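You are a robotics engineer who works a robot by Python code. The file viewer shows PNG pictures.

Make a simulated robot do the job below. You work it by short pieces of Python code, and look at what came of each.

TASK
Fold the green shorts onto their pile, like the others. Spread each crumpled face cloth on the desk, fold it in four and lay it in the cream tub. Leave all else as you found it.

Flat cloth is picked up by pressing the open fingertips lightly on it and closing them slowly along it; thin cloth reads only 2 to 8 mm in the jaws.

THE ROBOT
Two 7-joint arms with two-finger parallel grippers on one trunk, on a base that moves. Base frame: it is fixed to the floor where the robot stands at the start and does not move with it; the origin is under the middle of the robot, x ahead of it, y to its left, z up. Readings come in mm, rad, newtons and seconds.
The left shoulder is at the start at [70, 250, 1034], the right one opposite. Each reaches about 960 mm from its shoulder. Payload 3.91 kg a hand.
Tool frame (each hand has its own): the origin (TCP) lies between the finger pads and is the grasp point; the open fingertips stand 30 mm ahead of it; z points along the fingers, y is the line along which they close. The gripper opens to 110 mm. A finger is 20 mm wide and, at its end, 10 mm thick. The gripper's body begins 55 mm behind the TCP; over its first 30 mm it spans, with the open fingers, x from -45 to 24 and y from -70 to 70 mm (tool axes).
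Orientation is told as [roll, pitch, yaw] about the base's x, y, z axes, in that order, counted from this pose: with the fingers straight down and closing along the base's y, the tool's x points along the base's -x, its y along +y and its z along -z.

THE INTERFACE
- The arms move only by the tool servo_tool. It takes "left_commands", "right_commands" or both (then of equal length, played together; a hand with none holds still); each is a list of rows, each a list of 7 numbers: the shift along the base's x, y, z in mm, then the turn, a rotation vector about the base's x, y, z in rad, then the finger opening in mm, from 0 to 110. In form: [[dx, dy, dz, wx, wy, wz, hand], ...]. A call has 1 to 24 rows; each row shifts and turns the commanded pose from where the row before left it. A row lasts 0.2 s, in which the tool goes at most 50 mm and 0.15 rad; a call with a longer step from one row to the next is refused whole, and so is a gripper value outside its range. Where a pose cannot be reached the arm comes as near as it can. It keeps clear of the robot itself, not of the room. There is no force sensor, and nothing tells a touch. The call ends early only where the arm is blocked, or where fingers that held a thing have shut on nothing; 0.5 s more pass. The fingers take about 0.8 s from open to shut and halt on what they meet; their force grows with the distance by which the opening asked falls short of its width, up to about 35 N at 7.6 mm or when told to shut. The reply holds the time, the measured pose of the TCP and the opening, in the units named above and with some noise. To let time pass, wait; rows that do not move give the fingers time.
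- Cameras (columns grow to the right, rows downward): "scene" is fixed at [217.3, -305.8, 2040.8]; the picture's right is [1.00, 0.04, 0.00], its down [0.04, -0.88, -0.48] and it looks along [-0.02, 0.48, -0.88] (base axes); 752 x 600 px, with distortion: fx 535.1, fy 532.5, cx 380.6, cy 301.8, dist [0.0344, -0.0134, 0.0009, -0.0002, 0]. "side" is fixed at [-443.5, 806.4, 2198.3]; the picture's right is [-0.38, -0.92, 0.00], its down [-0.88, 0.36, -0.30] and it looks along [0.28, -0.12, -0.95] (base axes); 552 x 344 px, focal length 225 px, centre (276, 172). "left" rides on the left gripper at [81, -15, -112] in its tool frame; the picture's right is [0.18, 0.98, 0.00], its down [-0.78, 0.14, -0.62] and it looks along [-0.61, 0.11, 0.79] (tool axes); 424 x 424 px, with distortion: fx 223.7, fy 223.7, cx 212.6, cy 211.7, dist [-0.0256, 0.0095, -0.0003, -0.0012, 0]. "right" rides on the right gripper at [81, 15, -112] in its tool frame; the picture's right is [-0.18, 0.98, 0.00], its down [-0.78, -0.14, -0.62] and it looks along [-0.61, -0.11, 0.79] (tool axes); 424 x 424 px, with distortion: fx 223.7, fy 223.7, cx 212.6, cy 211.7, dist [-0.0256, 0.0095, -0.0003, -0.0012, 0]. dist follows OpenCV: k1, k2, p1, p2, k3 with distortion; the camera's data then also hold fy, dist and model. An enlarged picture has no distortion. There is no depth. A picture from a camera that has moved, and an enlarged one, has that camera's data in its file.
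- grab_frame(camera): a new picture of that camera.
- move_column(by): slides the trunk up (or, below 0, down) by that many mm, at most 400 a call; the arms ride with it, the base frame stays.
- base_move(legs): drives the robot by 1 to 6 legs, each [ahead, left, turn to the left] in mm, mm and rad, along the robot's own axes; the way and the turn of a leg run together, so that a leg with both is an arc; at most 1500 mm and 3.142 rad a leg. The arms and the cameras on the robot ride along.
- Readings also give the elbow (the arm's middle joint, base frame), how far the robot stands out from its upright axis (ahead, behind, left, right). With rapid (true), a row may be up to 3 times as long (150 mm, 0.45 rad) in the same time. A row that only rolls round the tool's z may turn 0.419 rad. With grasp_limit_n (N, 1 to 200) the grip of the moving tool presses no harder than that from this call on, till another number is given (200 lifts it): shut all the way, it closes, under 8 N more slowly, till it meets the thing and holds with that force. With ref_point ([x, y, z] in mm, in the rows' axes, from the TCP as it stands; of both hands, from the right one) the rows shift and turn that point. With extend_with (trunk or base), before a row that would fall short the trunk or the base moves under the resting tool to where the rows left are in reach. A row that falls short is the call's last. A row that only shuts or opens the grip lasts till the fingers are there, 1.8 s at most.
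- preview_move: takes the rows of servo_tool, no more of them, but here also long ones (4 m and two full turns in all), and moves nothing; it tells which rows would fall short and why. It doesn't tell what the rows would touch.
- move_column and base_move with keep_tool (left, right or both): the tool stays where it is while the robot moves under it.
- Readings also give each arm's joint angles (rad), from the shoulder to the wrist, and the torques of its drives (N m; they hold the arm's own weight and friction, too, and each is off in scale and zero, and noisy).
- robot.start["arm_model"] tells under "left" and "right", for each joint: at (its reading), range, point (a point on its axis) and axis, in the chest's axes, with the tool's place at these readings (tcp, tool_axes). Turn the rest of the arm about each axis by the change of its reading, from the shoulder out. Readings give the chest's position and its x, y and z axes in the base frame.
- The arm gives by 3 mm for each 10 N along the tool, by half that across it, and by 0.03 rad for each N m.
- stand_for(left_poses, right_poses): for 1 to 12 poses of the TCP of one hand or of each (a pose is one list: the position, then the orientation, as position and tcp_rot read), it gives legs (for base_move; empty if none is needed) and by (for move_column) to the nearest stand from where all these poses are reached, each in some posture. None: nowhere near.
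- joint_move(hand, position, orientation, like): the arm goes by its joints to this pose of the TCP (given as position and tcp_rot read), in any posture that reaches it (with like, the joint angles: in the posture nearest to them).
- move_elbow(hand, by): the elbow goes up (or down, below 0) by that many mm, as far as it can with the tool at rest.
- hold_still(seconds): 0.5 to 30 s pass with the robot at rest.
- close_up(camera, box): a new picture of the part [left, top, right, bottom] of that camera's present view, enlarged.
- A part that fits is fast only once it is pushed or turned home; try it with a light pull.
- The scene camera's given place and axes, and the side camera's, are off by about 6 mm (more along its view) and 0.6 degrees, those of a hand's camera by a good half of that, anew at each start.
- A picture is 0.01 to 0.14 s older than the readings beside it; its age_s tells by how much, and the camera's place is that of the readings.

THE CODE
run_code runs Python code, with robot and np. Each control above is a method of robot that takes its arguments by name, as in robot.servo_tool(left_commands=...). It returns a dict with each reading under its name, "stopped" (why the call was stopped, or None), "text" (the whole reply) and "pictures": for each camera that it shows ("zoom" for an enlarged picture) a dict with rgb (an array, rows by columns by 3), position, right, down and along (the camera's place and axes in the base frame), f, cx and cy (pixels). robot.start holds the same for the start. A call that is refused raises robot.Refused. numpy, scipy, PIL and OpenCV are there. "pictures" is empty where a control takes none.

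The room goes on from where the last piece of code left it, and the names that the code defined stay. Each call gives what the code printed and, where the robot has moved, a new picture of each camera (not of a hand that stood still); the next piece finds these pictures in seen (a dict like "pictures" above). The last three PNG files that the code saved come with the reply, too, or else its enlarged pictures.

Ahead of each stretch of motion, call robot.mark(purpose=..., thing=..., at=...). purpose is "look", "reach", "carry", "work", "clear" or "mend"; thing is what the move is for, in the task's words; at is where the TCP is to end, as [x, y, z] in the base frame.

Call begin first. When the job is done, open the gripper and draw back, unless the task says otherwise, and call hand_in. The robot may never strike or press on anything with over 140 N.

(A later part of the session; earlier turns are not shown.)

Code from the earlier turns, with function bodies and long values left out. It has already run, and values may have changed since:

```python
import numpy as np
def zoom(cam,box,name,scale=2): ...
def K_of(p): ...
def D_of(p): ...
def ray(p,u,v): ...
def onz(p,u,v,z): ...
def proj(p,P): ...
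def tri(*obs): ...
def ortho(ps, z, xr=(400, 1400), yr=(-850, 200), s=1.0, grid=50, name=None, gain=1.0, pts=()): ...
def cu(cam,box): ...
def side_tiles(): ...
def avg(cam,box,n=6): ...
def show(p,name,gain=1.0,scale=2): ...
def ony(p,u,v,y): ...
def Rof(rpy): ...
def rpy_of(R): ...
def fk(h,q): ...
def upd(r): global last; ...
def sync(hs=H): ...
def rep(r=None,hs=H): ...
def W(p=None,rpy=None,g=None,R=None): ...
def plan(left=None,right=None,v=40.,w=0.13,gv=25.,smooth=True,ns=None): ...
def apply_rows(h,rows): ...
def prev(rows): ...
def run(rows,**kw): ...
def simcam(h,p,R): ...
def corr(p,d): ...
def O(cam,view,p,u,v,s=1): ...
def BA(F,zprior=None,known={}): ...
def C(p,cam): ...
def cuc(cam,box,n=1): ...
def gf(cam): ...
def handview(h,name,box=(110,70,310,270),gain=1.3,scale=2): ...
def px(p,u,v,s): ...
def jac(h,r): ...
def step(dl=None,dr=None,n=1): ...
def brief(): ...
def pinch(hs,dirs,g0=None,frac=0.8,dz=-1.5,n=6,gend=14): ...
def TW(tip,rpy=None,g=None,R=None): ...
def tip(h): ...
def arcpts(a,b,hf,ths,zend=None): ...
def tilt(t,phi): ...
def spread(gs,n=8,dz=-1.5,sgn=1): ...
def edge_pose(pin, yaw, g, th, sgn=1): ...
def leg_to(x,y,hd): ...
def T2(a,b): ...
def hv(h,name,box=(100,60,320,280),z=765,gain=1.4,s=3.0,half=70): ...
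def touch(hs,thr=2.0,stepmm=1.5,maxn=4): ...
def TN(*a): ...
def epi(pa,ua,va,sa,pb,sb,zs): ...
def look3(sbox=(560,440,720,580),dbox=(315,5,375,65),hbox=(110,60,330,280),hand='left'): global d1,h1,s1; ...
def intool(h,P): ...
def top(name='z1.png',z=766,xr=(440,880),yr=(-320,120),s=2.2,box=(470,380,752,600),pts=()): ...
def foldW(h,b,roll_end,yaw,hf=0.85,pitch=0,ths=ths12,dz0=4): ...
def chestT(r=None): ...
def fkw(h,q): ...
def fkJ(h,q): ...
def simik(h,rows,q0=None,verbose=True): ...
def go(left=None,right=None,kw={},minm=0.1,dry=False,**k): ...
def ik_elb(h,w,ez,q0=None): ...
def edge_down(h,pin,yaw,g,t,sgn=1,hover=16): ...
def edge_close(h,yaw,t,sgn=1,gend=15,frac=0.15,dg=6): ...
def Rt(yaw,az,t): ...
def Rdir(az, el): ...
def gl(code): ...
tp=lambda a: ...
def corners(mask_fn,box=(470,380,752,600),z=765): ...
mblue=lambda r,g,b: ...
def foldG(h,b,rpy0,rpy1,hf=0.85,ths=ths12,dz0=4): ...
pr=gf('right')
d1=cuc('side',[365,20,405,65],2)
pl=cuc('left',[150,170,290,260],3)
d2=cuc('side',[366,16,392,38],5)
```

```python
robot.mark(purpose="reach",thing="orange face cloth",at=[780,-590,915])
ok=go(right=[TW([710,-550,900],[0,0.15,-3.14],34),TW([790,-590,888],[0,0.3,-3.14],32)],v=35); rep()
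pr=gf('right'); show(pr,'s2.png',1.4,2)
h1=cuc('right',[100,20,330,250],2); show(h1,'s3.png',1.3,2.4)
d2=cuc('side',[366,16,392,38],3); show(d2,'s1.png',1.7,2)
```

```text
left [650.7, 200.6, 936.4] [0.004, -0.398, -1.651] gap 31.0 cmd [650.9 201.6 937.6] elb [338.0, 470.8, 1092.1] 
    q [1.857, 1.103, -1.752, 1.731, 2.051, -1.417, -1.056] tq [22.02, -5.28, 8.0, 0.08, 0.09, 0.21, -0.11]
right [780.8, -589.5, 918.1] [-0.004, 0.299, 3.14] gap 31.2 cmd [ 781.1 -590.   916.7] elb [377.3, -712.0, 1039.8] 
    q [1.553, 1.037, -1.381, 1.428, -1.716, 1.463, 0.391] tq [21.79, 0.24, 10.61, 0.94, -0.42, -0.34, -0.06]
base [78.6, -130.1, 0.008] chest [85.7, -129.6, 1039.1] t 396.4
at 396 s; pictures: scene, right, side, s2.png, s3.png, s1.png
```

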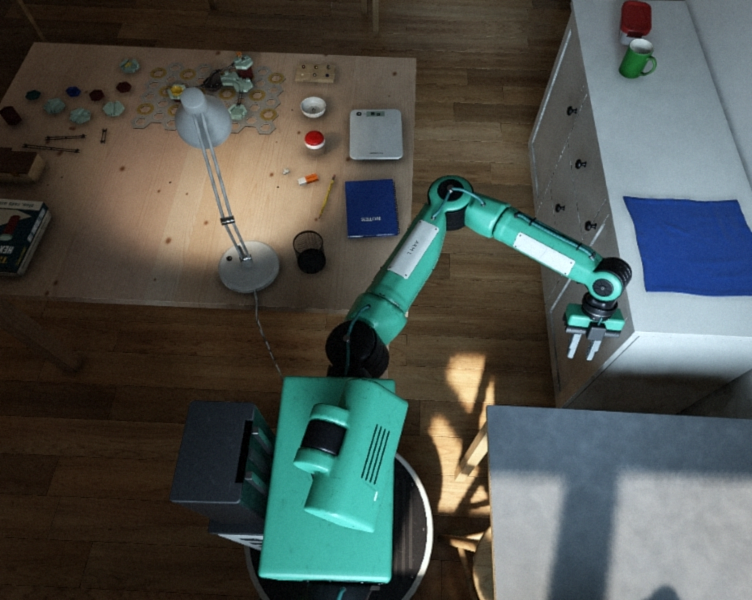

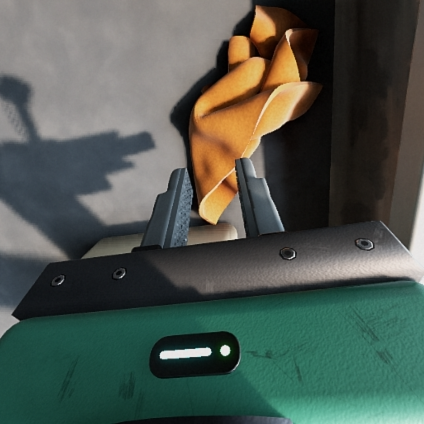

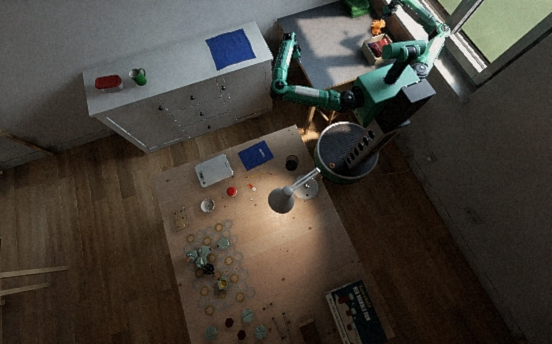

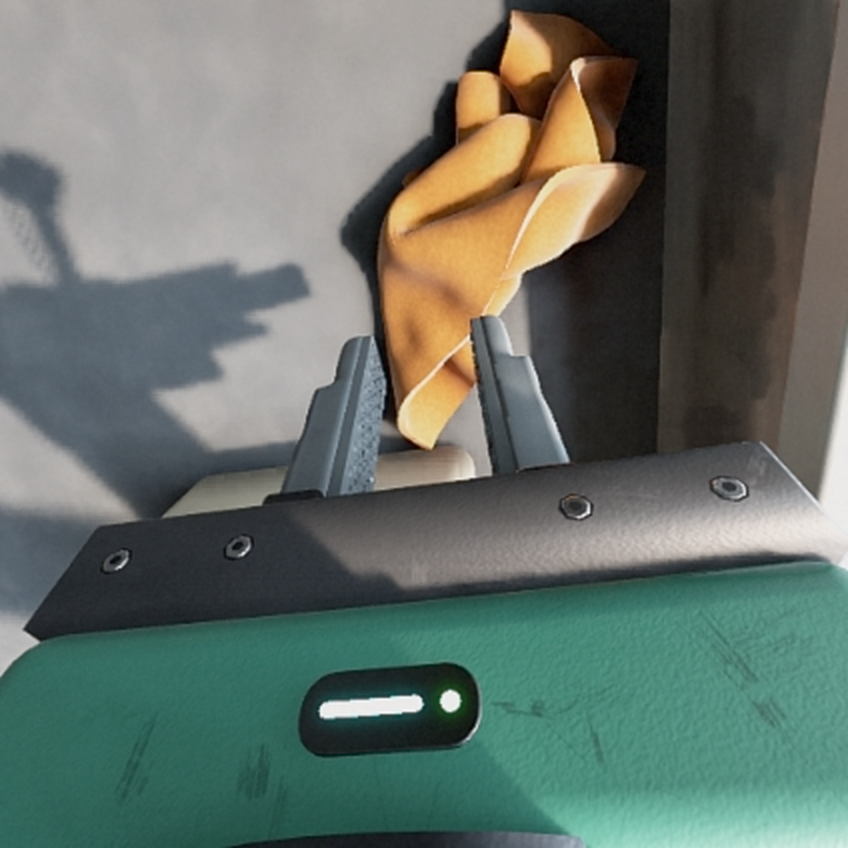

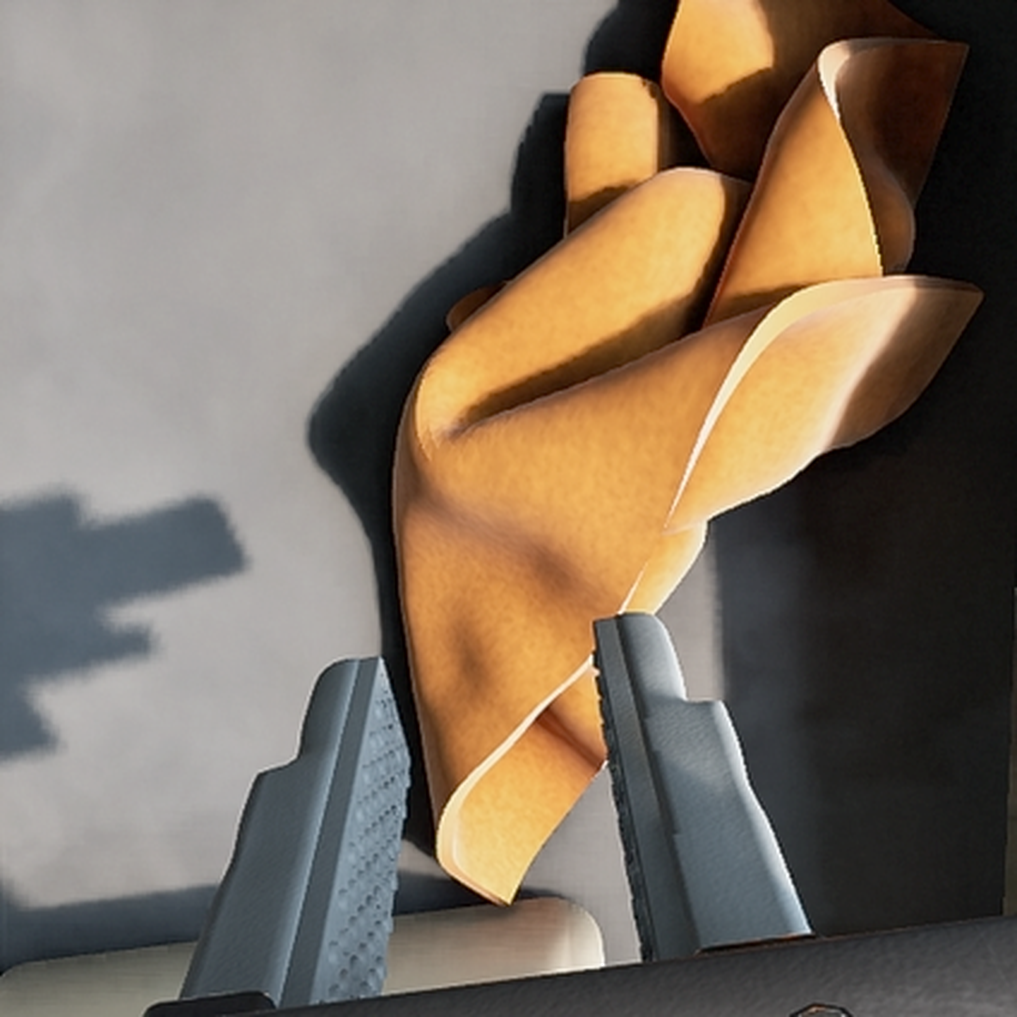

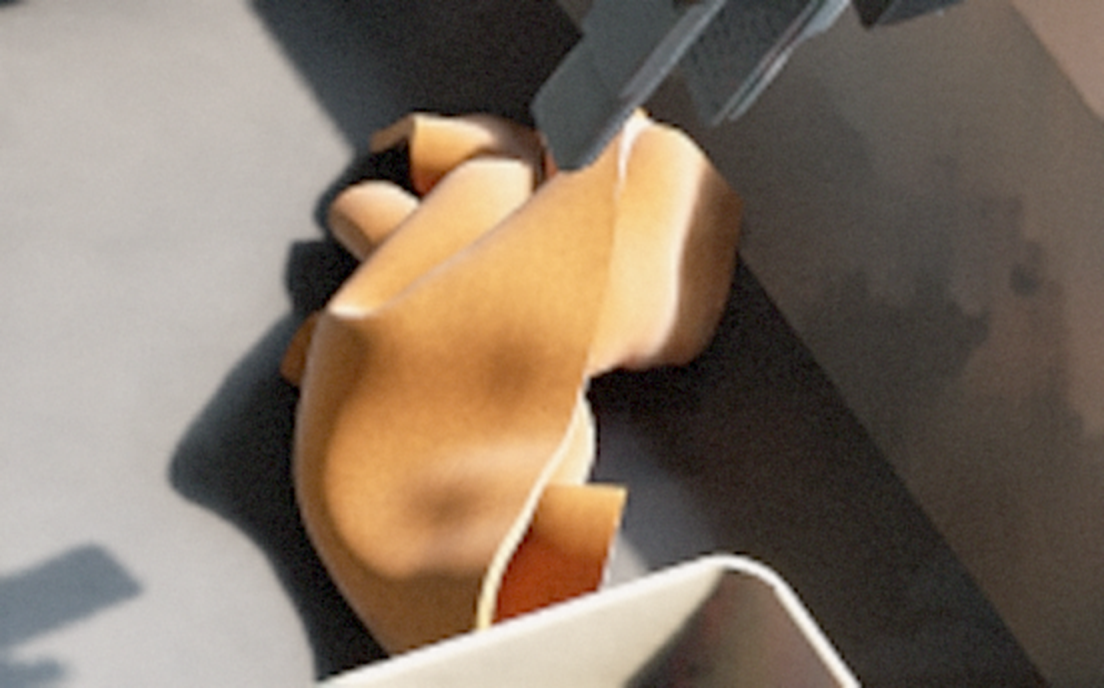

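```python
def epl(u,v,zs): 
    print((u,v),[(z,onz(h1,*px(h1,u,v,2.4),z).round().tolist()[:2],(proj(d2,[onz(h1,*px(h1,u,v,2.4),z)])[0]*2).round().tolist()) for z in zs])
print('O2',TN((h1,982,292,2.4),(d2,745,208,2)))
epl(982,292,(800,790,780,770))
epl(930,281,(820,810,800,790))
epl(830,287,(840,830,820,810))
epl(900,412,(790,780,770,763))
epl(830,450,(790,780,770,763))
epl(510,903,(790,780,765))
epl(450,830,(810,800,790,780))
epl(966,45,(790,780,765))
print('O1',TN((pr,512,12,2),(d2,413,120,2)))
h2=cuc('right',[235,15,335,135],3); show(h2,'s1.png',1.8,2)
```

```text
O2 (array([ 847. , -707.7,  780.5]), [3.0, 3.0])
(982, 292) [(800, [844.0, -703.0], [781.0, 153.0]), (790, [844.0, -707.0], [775.0, 182.0]), (780, [845.0, -710.0], [768.0, 211.0]), (770, [846.0, -714.0], [762.0, 239.0])]
(930, 281) [(820, [846.0, -685.0], [753.0, 95.0]), (810, [847.0, -688.0], [745.0, 124.0]), (800, [848.0, -692.0], [737.0, 154.0]), (790, [849.0, -695.0], [729.0, 183.0])]
(830, 287) [(840, [846.0, -660.0], [704.0, 47.0]), (830, [847.0, -663.0], [694.0, 78.0]), (820, [848.0, -665.0], [683.0, 109.0]), (810, [849.0, -668.0], [672.0, 139.0])]
(900, 412) [(790, [822.0, -688.0], [756.0, 259.0]), (780, [822.0, -691.0], [749.0, 291.0]), (770, [822.0, -694.0], [742.0, 322.0]), (763, [822.0, -697.0], [738.0, 344.0])]
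(830, 450) [(790, [817.0, -671.0], [712.0, 292.0]), (780, [817.0, -674.0], [704.0, 325.0]), (770, [816.0, -677.0], [696.0, 357.0]), (763, [816.0, -678.0], [690.0, 379.0])]
(510, 903) [(790, [710.0, -575.0], [599.0, 685.0]), (780, [706.0, -574.0], [586.0, 732.0]), (765, [699.0, -572.0], [568.0, 802.0])]
(450, 830) [(810, [742.0, -565.0], [538.0, 541.0]), (800, [739.0, -564.0], [522.0, 586.0]), (790, [735.0, -562.0], [507.0, 632.0]), (780, [732.0, -560.0], [491.0, 676.0])]
(966, 45) [(790, [891.0, -703.0], [674.0, 64.0]), (780, [894.0, -707.0], [664.0, 89.0]), (765, [898.0, -713.0], [651.0, 125.0])]
O1 (array([ 927.6, -653.7,  764.3]), [2.6, 2.6])
at 396 s; pictures: s1.png
```

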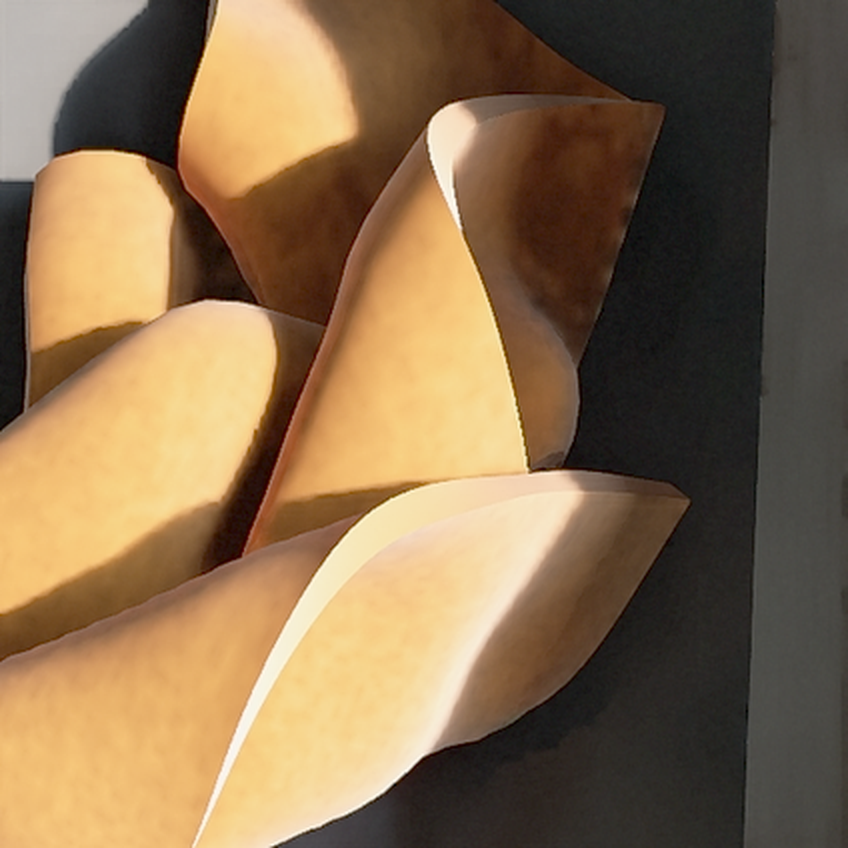

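```python
print(proj(pr,[[850,-736,878],[750,-736,878],[850,-736,850],[750,-736,850]])*2)
RO=Rof([0,-0.36,-1.57])
Ws=[TW([815,-635,872],[0,0.05,-2.35],30),TW([839,-690,832],R=RO,g=28)]
go(right=Ws+[TW([839,-700,777],R=RO,g=28)],dry=True)
ok=go(right=Ws,v=30); rep()
h1=cuc('right',[100,60,330,270],2); show(h1,'s3.png',1.5,2.4)
d2=cuc('side',[364,8,404,42],3); show(d2,'s1.png',1.7,2)
```

```text
[[861.47266284  82.49508871]
 [817.19926006 392.39124962]
 [794.59572112 110.25086433]
 [769.06879152 373.55989266]]
 sim right: margins [1.36 1.12 0.93 0.73 0.98 0.33 1.52] q_end [ 1.51  0.71 -1.64  0.76 -1.88  1.49 -1.48] elbow_end [ 470. -623. 1021.] min y -705 min z 1021
NOT RUN: every row is in reach 
left [650.8, 200.7, 936.3] [0.004, -0.4, -1.653] gap 31.0 cmd [650.9 201.6 937.6] elb [338.0, 470.8, 1092.1] 
    q [1.857, 1.105, -1.752, 1.733, 2.051, -1.417, -1.056] tq [21.67, -4.39, 8.78, -0.52, 0.14, 0.14, -0.02]
right [838.6, -678.5, 861.9] [-0.007, -0.363, -1.573] gap 28.0 cmd [ 839.  -679.4  860.1] elb [466.0, -630.0, 1047.0] 
    q [1.597, 0.735, -1.62, 0.833, -1.895, 1.6, -1.466] tq [28.32, 0.3, 7.71, 0.57, -0.56, 0.16, 0.01]
base [78.6, -130.1, 0.008] chest [86.3, -129.3, 1039.3] t 399.6
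at 400 s; pictures: scene, right, side, s3.png, s1.png
```

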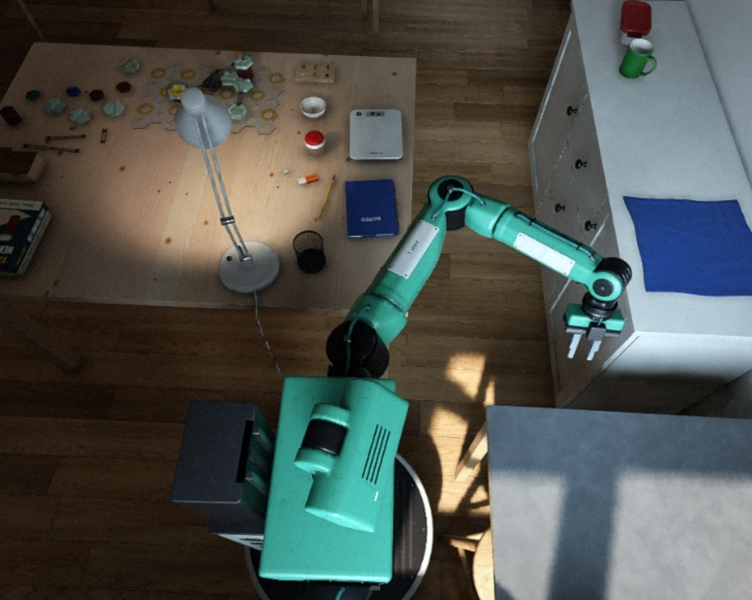

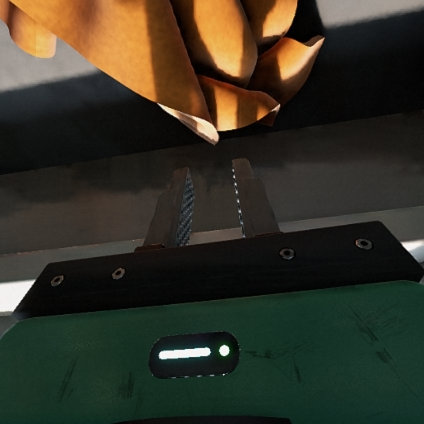

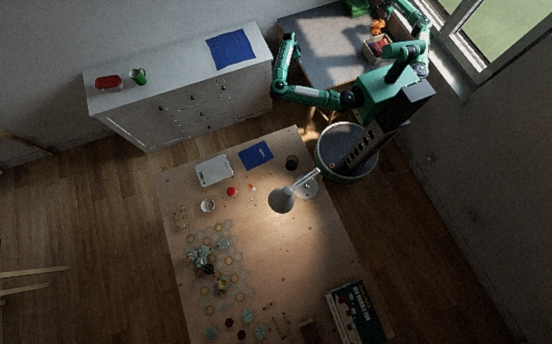

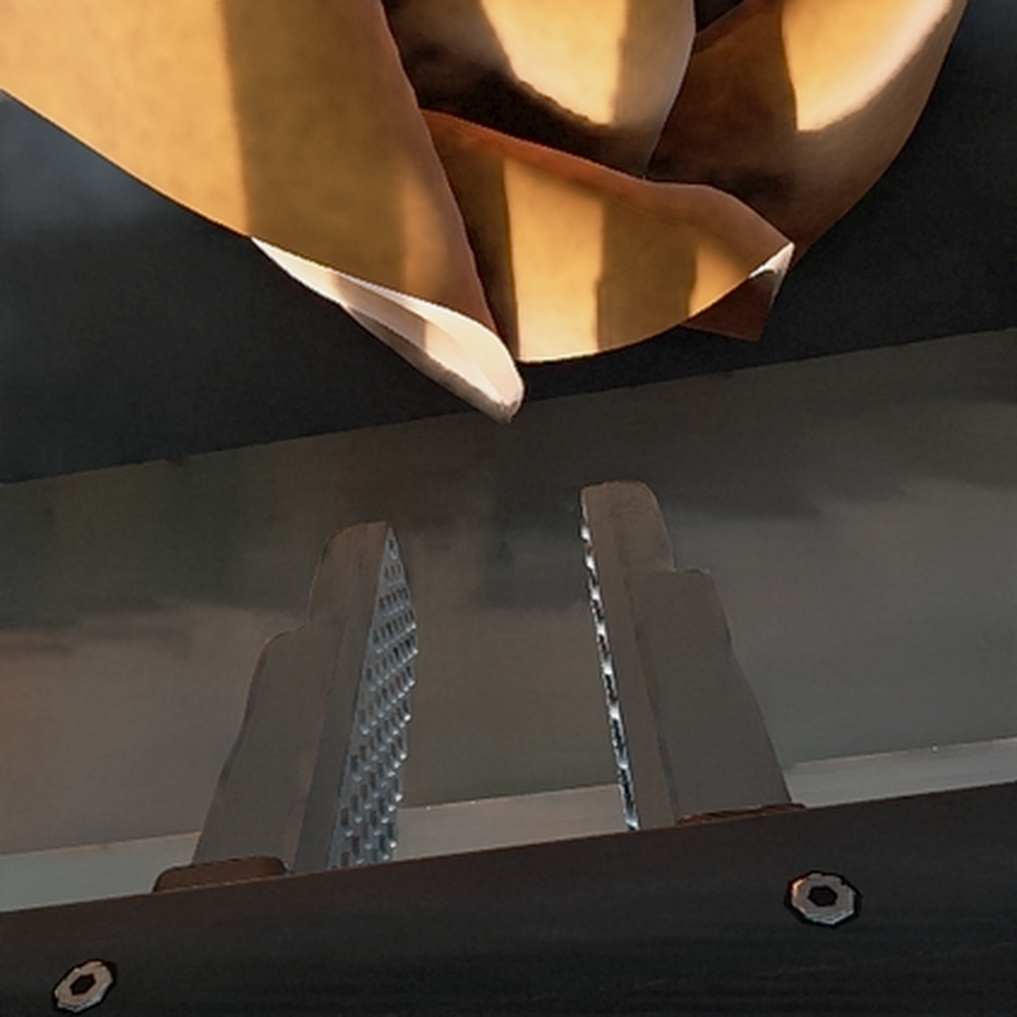

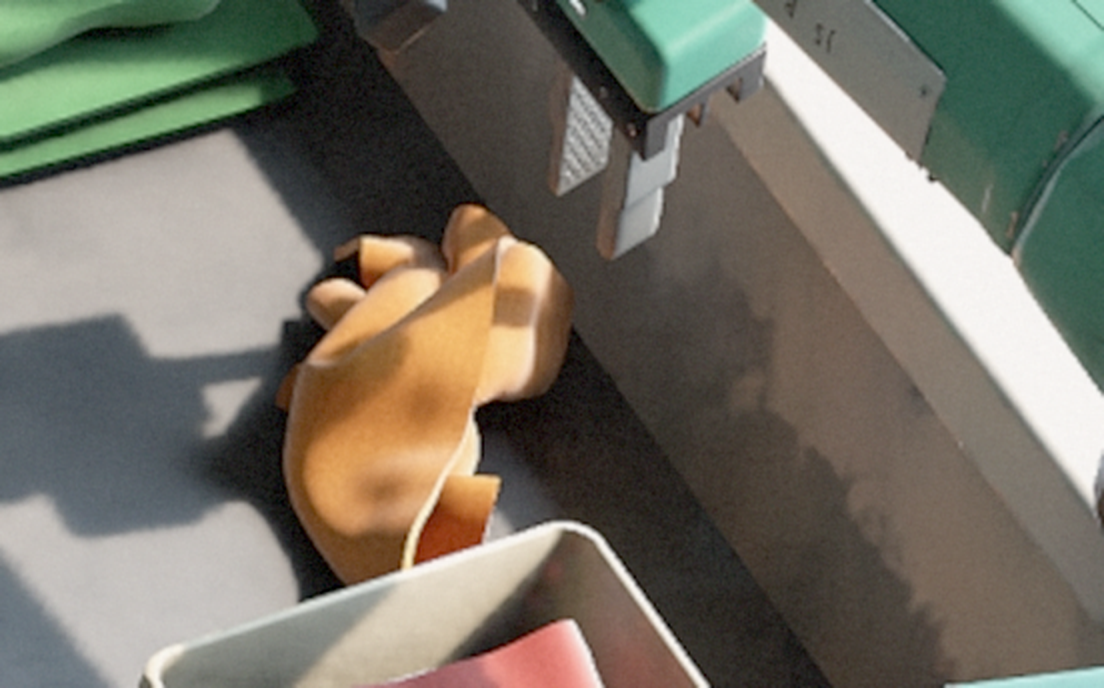

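```python
O2=TN((h2,689,500,2),(h1,508,420,2.4)); print(O2, intool('right',O2[0]))
for uv in ((525,445),(505,345),(590,480),(500,480)):
    print(uv,epi(h2,*uv,2,h1,2.4,[815,805,795,785]))
```

```text
(array([ 843.4, -712.8,  774.2]), [1.8, 1.8]) [-0.9  5.5 94.1]
(525, 445) [(815, [852.0, -677.0, 815.0], [551.0, 418.0]), (805, [853.0, -680.0, 805.0], [555.0, 390.0]), (795, [854.0, -683.0, 795.0], [559.0, 364.0]), (785, [856.0, -686.0, 785.0], [562.0, 341.0])]
(505, 345) [(815, [864.0, -675.0, 815.0], [621.0, 395.0]), (805, [865.0, -678.0, 805.0], [625.0, 367.0]), (795, [867.0, -681.0, 795.0], [629.0, 341.0]), (785, [869.0, -684.0, 785.0], [632.0, 317.0])]
(590, 480) [(815, [847.0, -685.0, 815.0], [525.0, 459.0]), (805, [848.0, -688.0, 805.0], [529.0, 432.0]), (795, [848.0, -692.0, 795.0], [533.0, 408.0]), (785, [849.0, -695.0, 785.0], [536.0, 385.0])]
(500, 480) [(815, [849.0, -674.0, 815.0], [527.0, 406.0]), (805, [850.0, -677.0, 805.0], [532.0, 377.0]), (795, [851.0, -680.0, 795.0], [536.0, 351.0]), (785, [852.0, -683.0, 785.0], [539.0, 328.0])]
at 400 s; pictures: none, as the robot has not moved
```

```python
ok=go(right=[TW([839.5,-700,800],R=RO,g=27),TW([839.5,-702,775],R=RO,g=27)],v=[18,10]); brief()
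h1=cuc('right',[120,80,310,260],2); show(h1,'s3.png',1.8,2.4)
d2=cuc('side',[372,12,398,36],3); show(d2,'s1.png',1.9,2)
```

```text
left [650.8, 200.7, 936.3] dz -1.3 gap 31.0 tq [22.04, -5.21, 8.76, 0.15] | right [839.2, -690.5, 804.6] dz 1.5 gap 27.2 tq [28.33, 0.75, 7.33, -0.2]
at 401 s; pictures: scene, right, side, s3.png, s1.png
```

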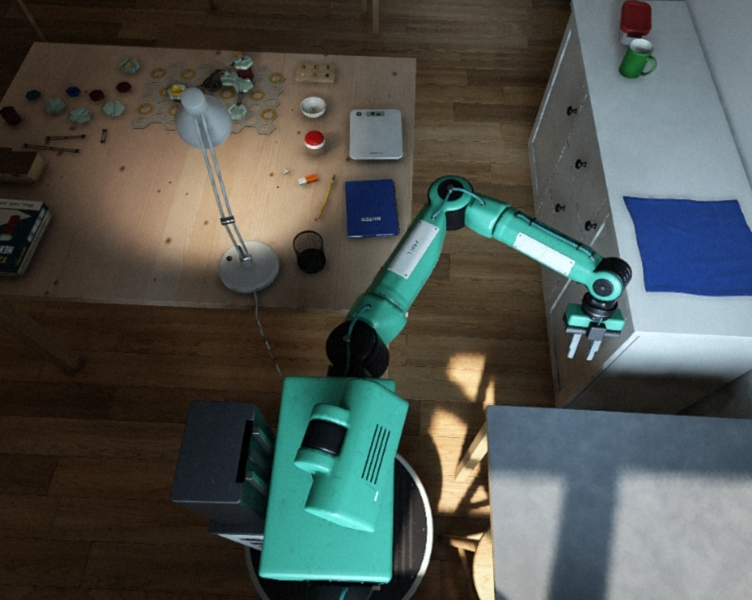

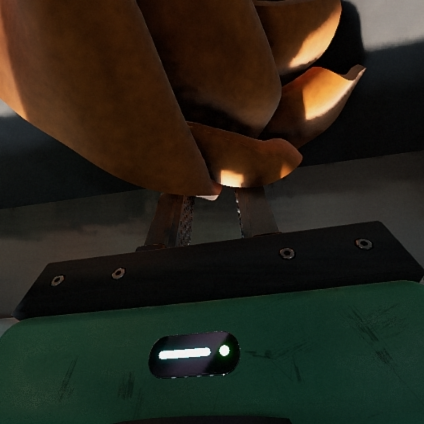

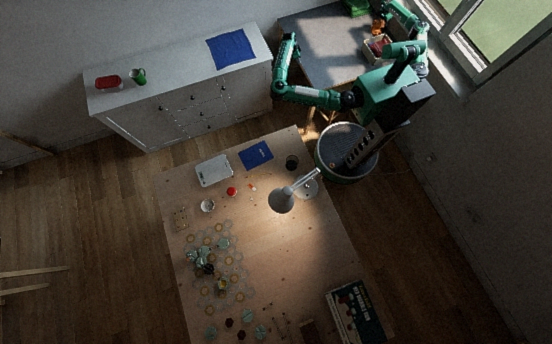

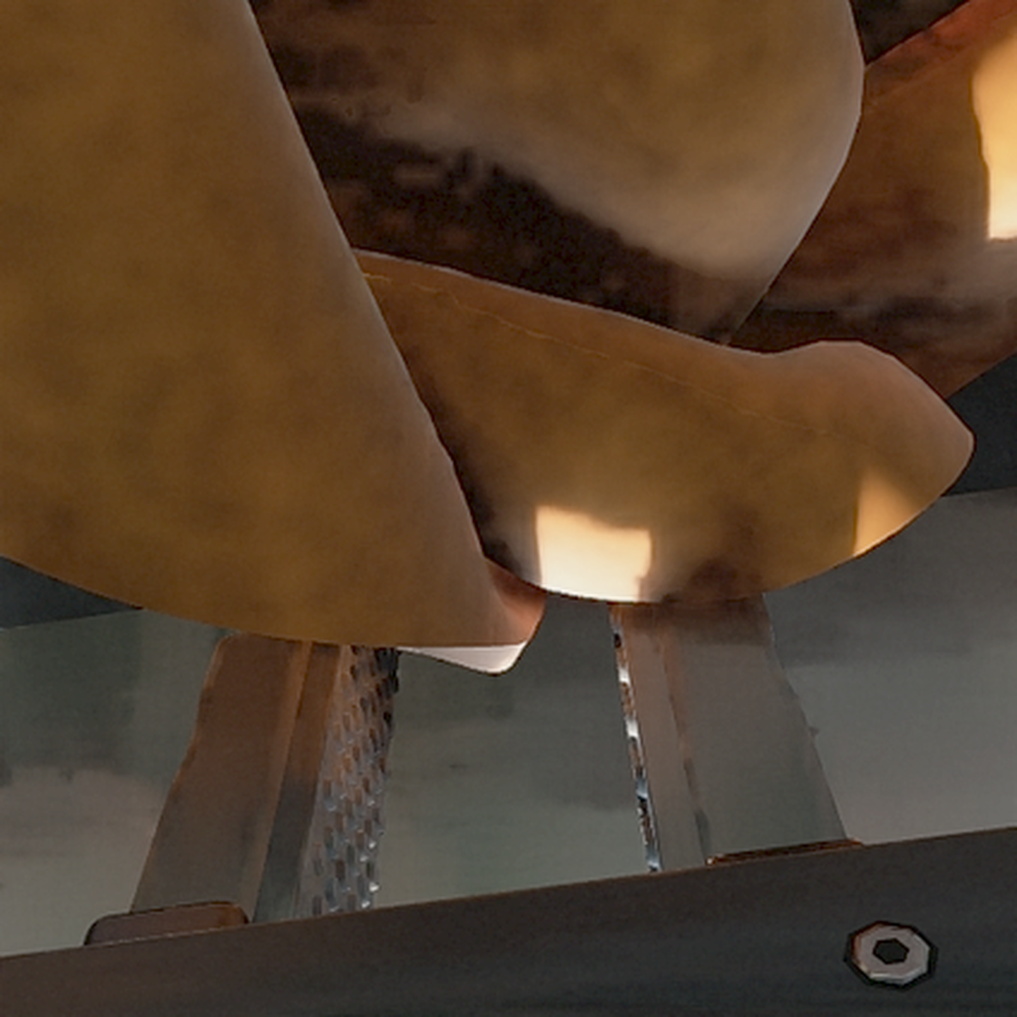

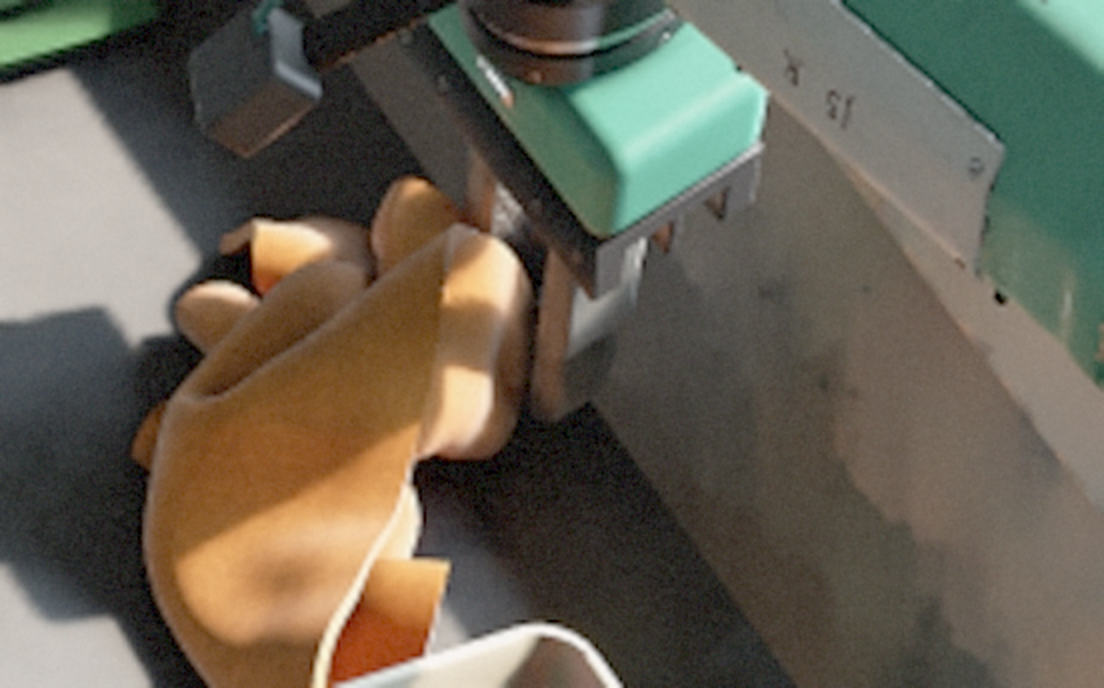

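```python
run({'right':np.array([[0.5,4,0,0,0,0,22],[1,0,0,0,0,0,14],[0,0,0,0,0,0,0.]])}); brief()
h1=cuc('right',[120,80,310,260],2); show(h1,'s3.png',1.8,2.4)
d2=cuc('side',[372,12,398,36],3); show(d2,'s1.png',1.9,2)
```

```text
left [650.7, 200.7, 936.4] dz -1.2 gap 31.0 tq [21.3, -5.3, 8.48, -0.22] | right [840.9, -686.2, 804.3] dz 1.2 gap 3.6 tq [28.05, 0.9, 7.34, 0.26]
at 407 s; pictures: scene, right, side, s3.png, s1.png
```

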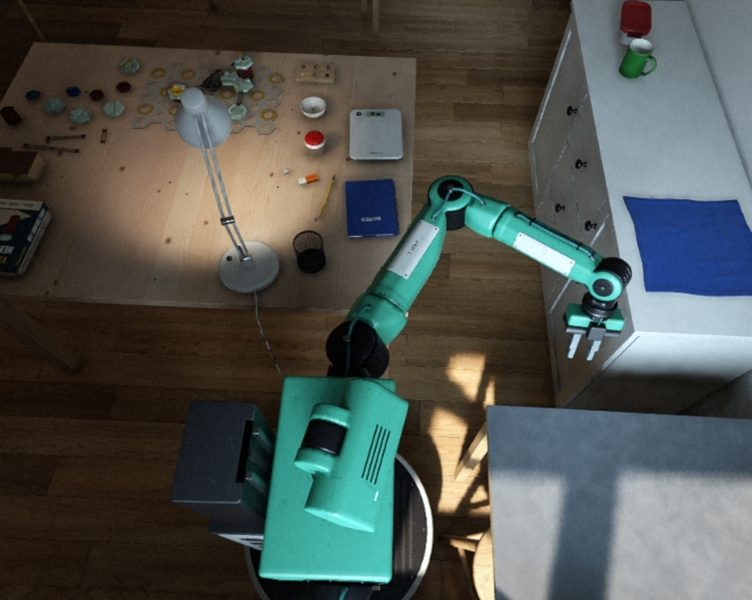

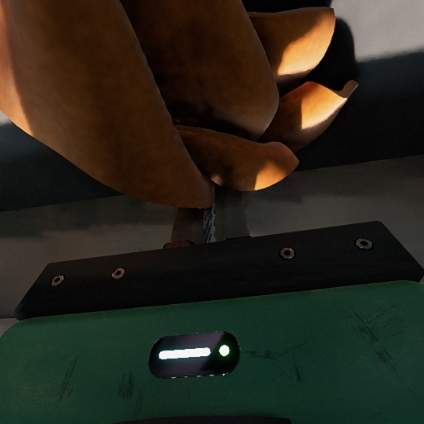

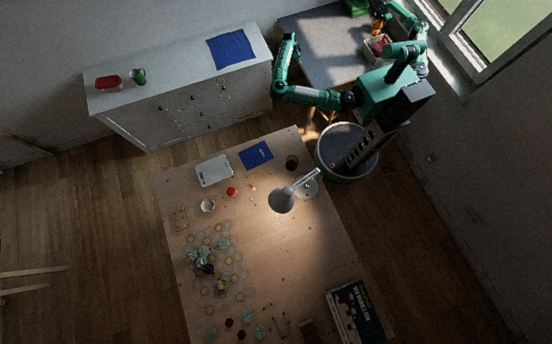

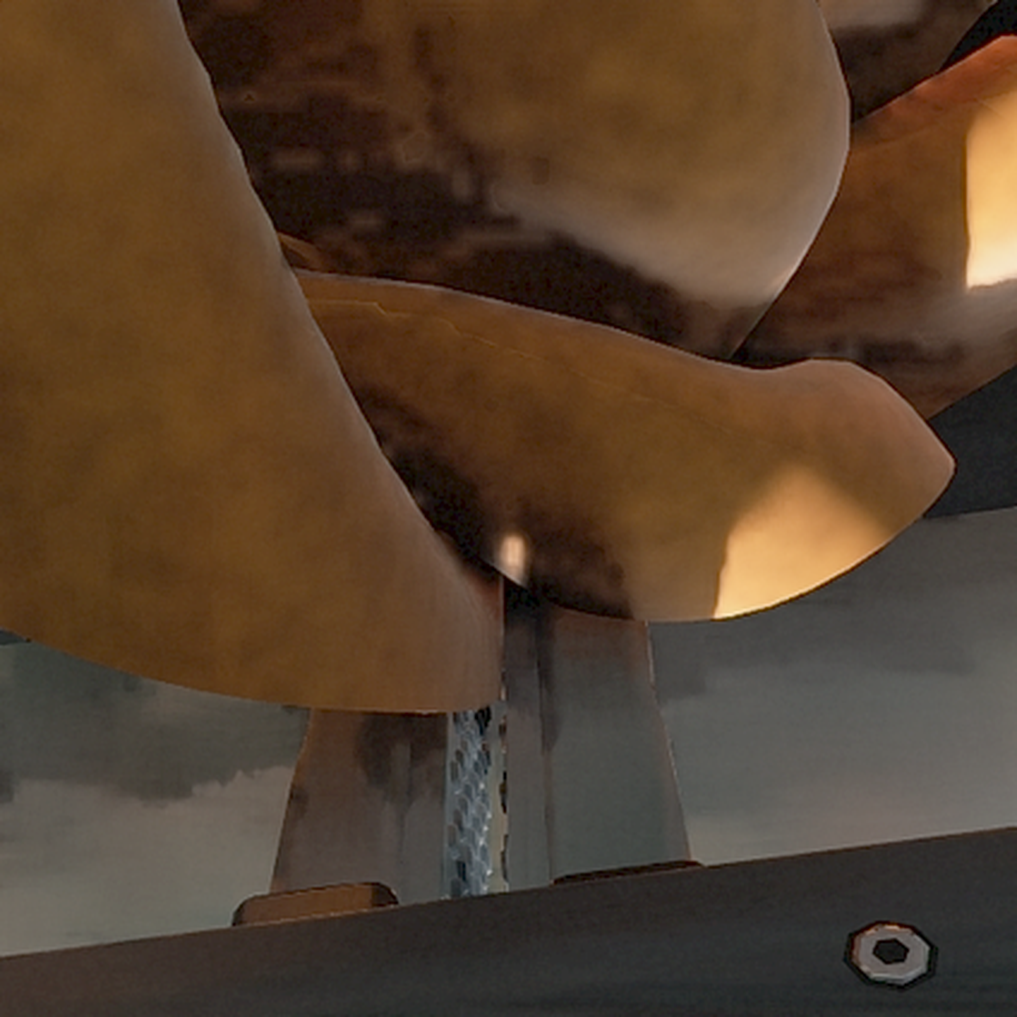

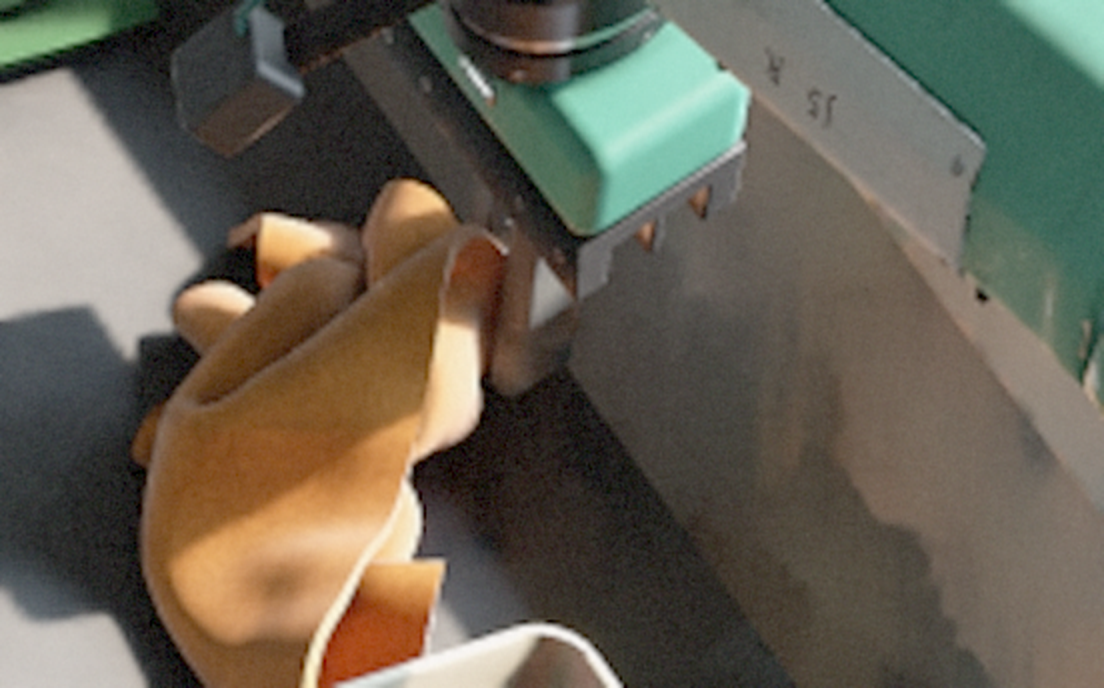

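```python
robot.mark(purpose="work",thing="orange face cloth",at=[730,-185,1165])
Ws=[TW([843,-680,845],[0,-0.4,-1.5]),TW([860,-600,975],[0,-0.55,-1.1]),TW([850,-420,1095],[0,-0.8,-0.6]),TW([755,-195,1150],[0,-1.0,-0.35])]
ok=go(right=Ws,v=[20,32,36,32]); rep()
if ok:
    robot.hold_still(seconds=2)
    h1=gf('right'); show(h1,'s1.png',1.4,2)
    d1=cuc('side',[315,0,385,60]); show(d1,'s2.png',1.9,2)
    s1=cuc('scene',[590,430,752,600]); show(s1,'s3.png',1.5,1.5)
```

```text
left [650.7, 201.8, 936.2] [0.003, -0.4, -1.652] gap 31.0 cmd [650.9 201.6 937.6] elb [338.9, 470.0, 1090.2] 
    q [1.859, 1.103, -1.751, 1.731, 2.053, -1.421, -1.054] tq [21.06, -4.58, 8.19, -0.71, 0.03, 0.24, 0.07]
right [731.1, -184.6, 1168.1] [0.0, -1.0, -0.353] gap 3.4 cmd [ 731.3 -186.3 1166.2] elb [491.1, -488.1, 1224.0] 
    q [2.079, 0.333, -1.571, 1.682, -2.086, 1.766, -1.569] tq [23.41, 0.94, 9.62, -3.97, -1.01, -0.04, -0.06]
base [78.6, -130.1, 0.008] chest [85.8, -128.2, 1037.1] t 412.5
at 417 s; pictures: scene, right, side, s1.png, s2.png, s3.png
```

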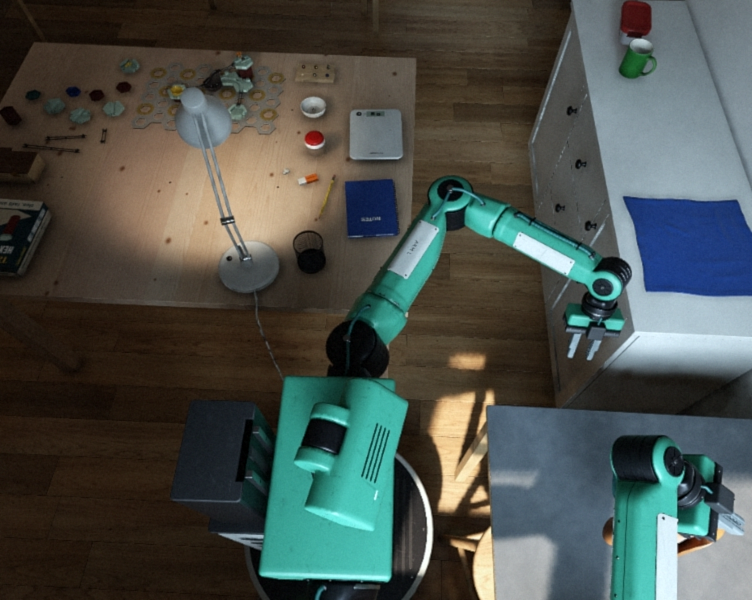

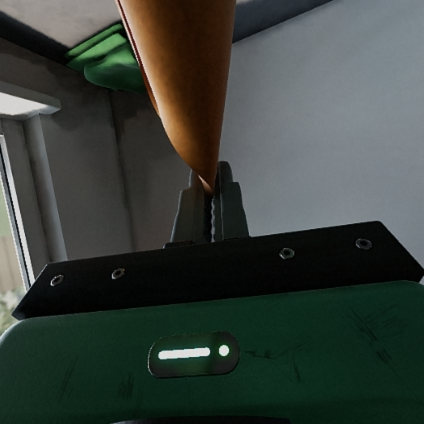

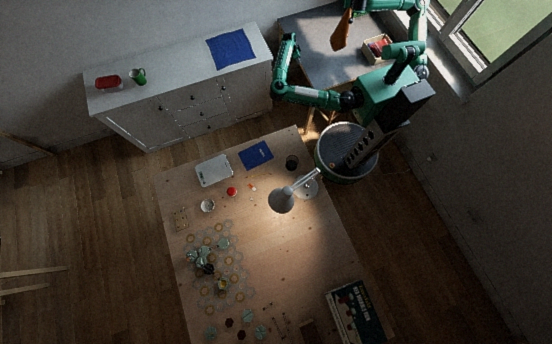

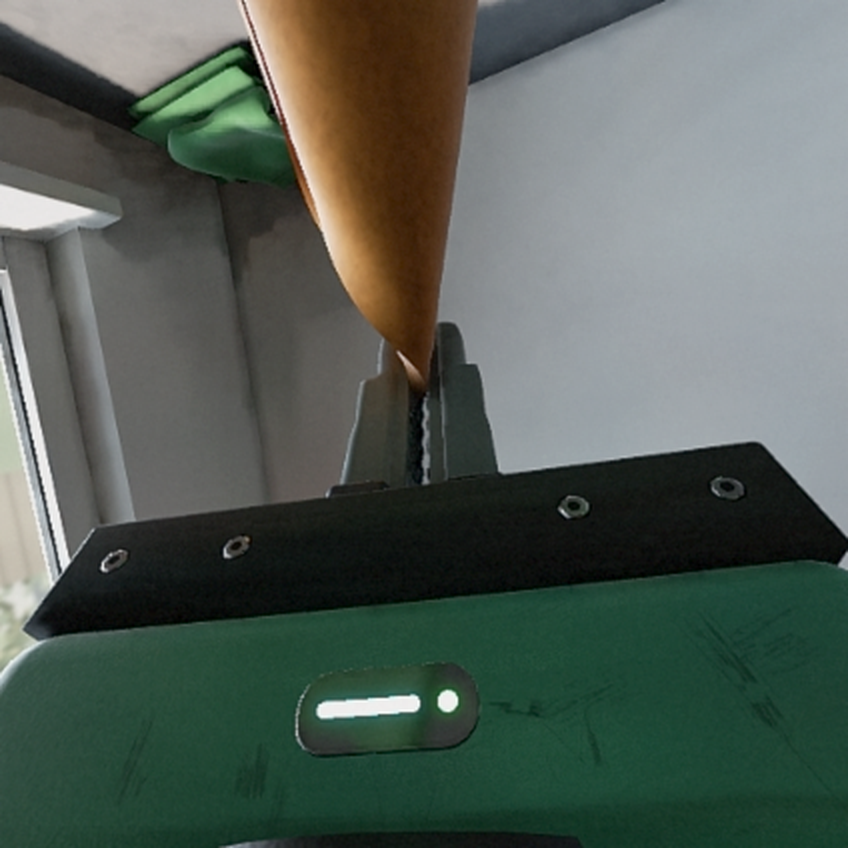

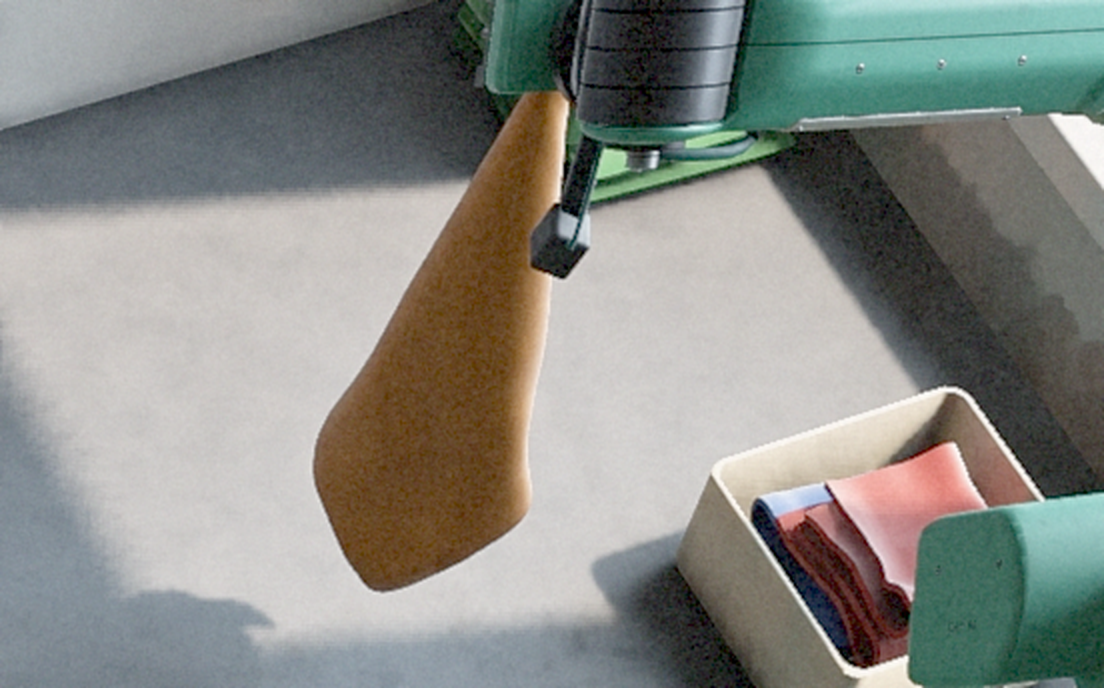

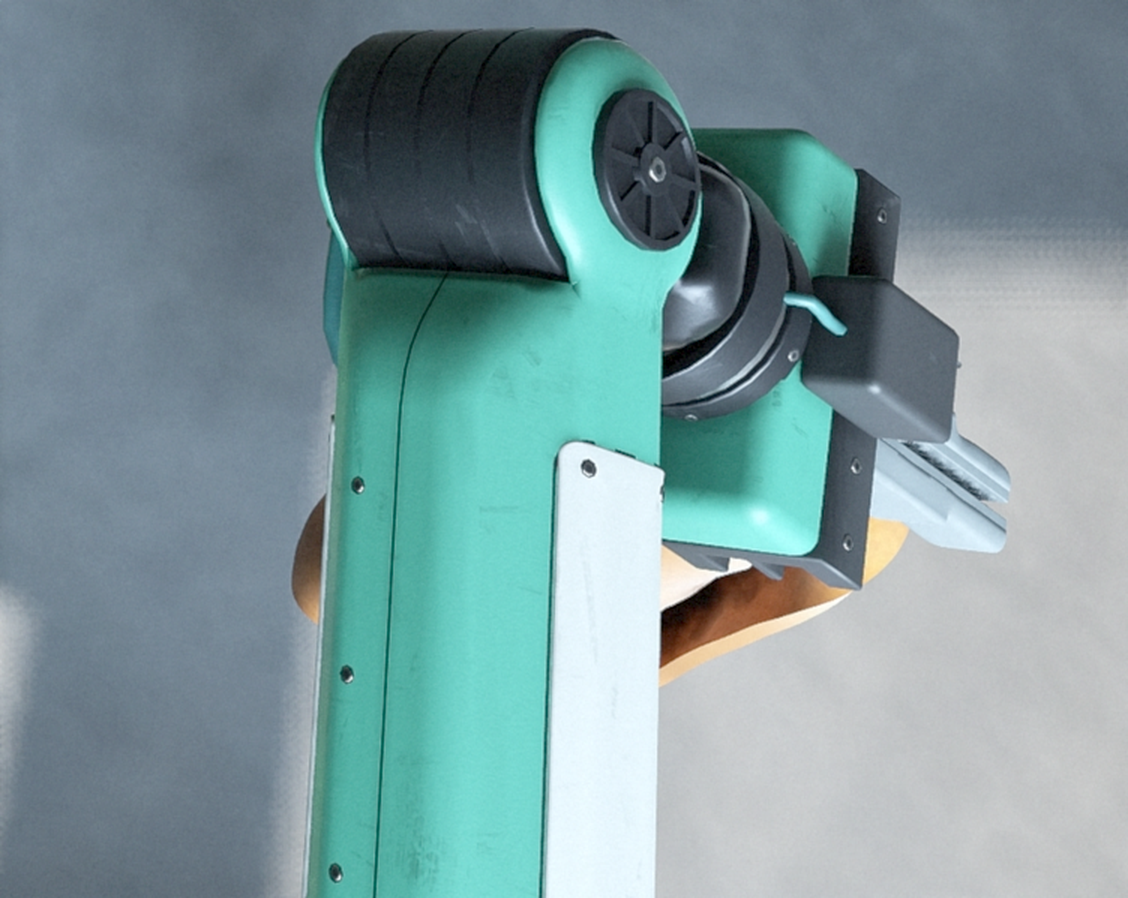

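```python
ps=gf('scene'); show(ps,'s.png',1.3,1.5)
pl=gf('left'); show(pl,'l.png',1.3,2)
pr=gf('right'); show(pr,'r.png',1.3,2)
print(proj(ps,[[755,-195,1150],[755,-195,900],[755,-195,850]]))
print(proj(pl,[[755,-195,1150],[755,-195,900],[755,-195,850]]))
```

```text
[[739.15680698 532.71909193]
 [662.68558462 545.3519803 ]
 [651.14692983 547.26795241]]
[[244.08504701 432.19845179]
 [244.55477457 286.18762424]
 [244.5837605  264.67751224]]
at 420 s; pictures: s.png, l.png, r.png
```

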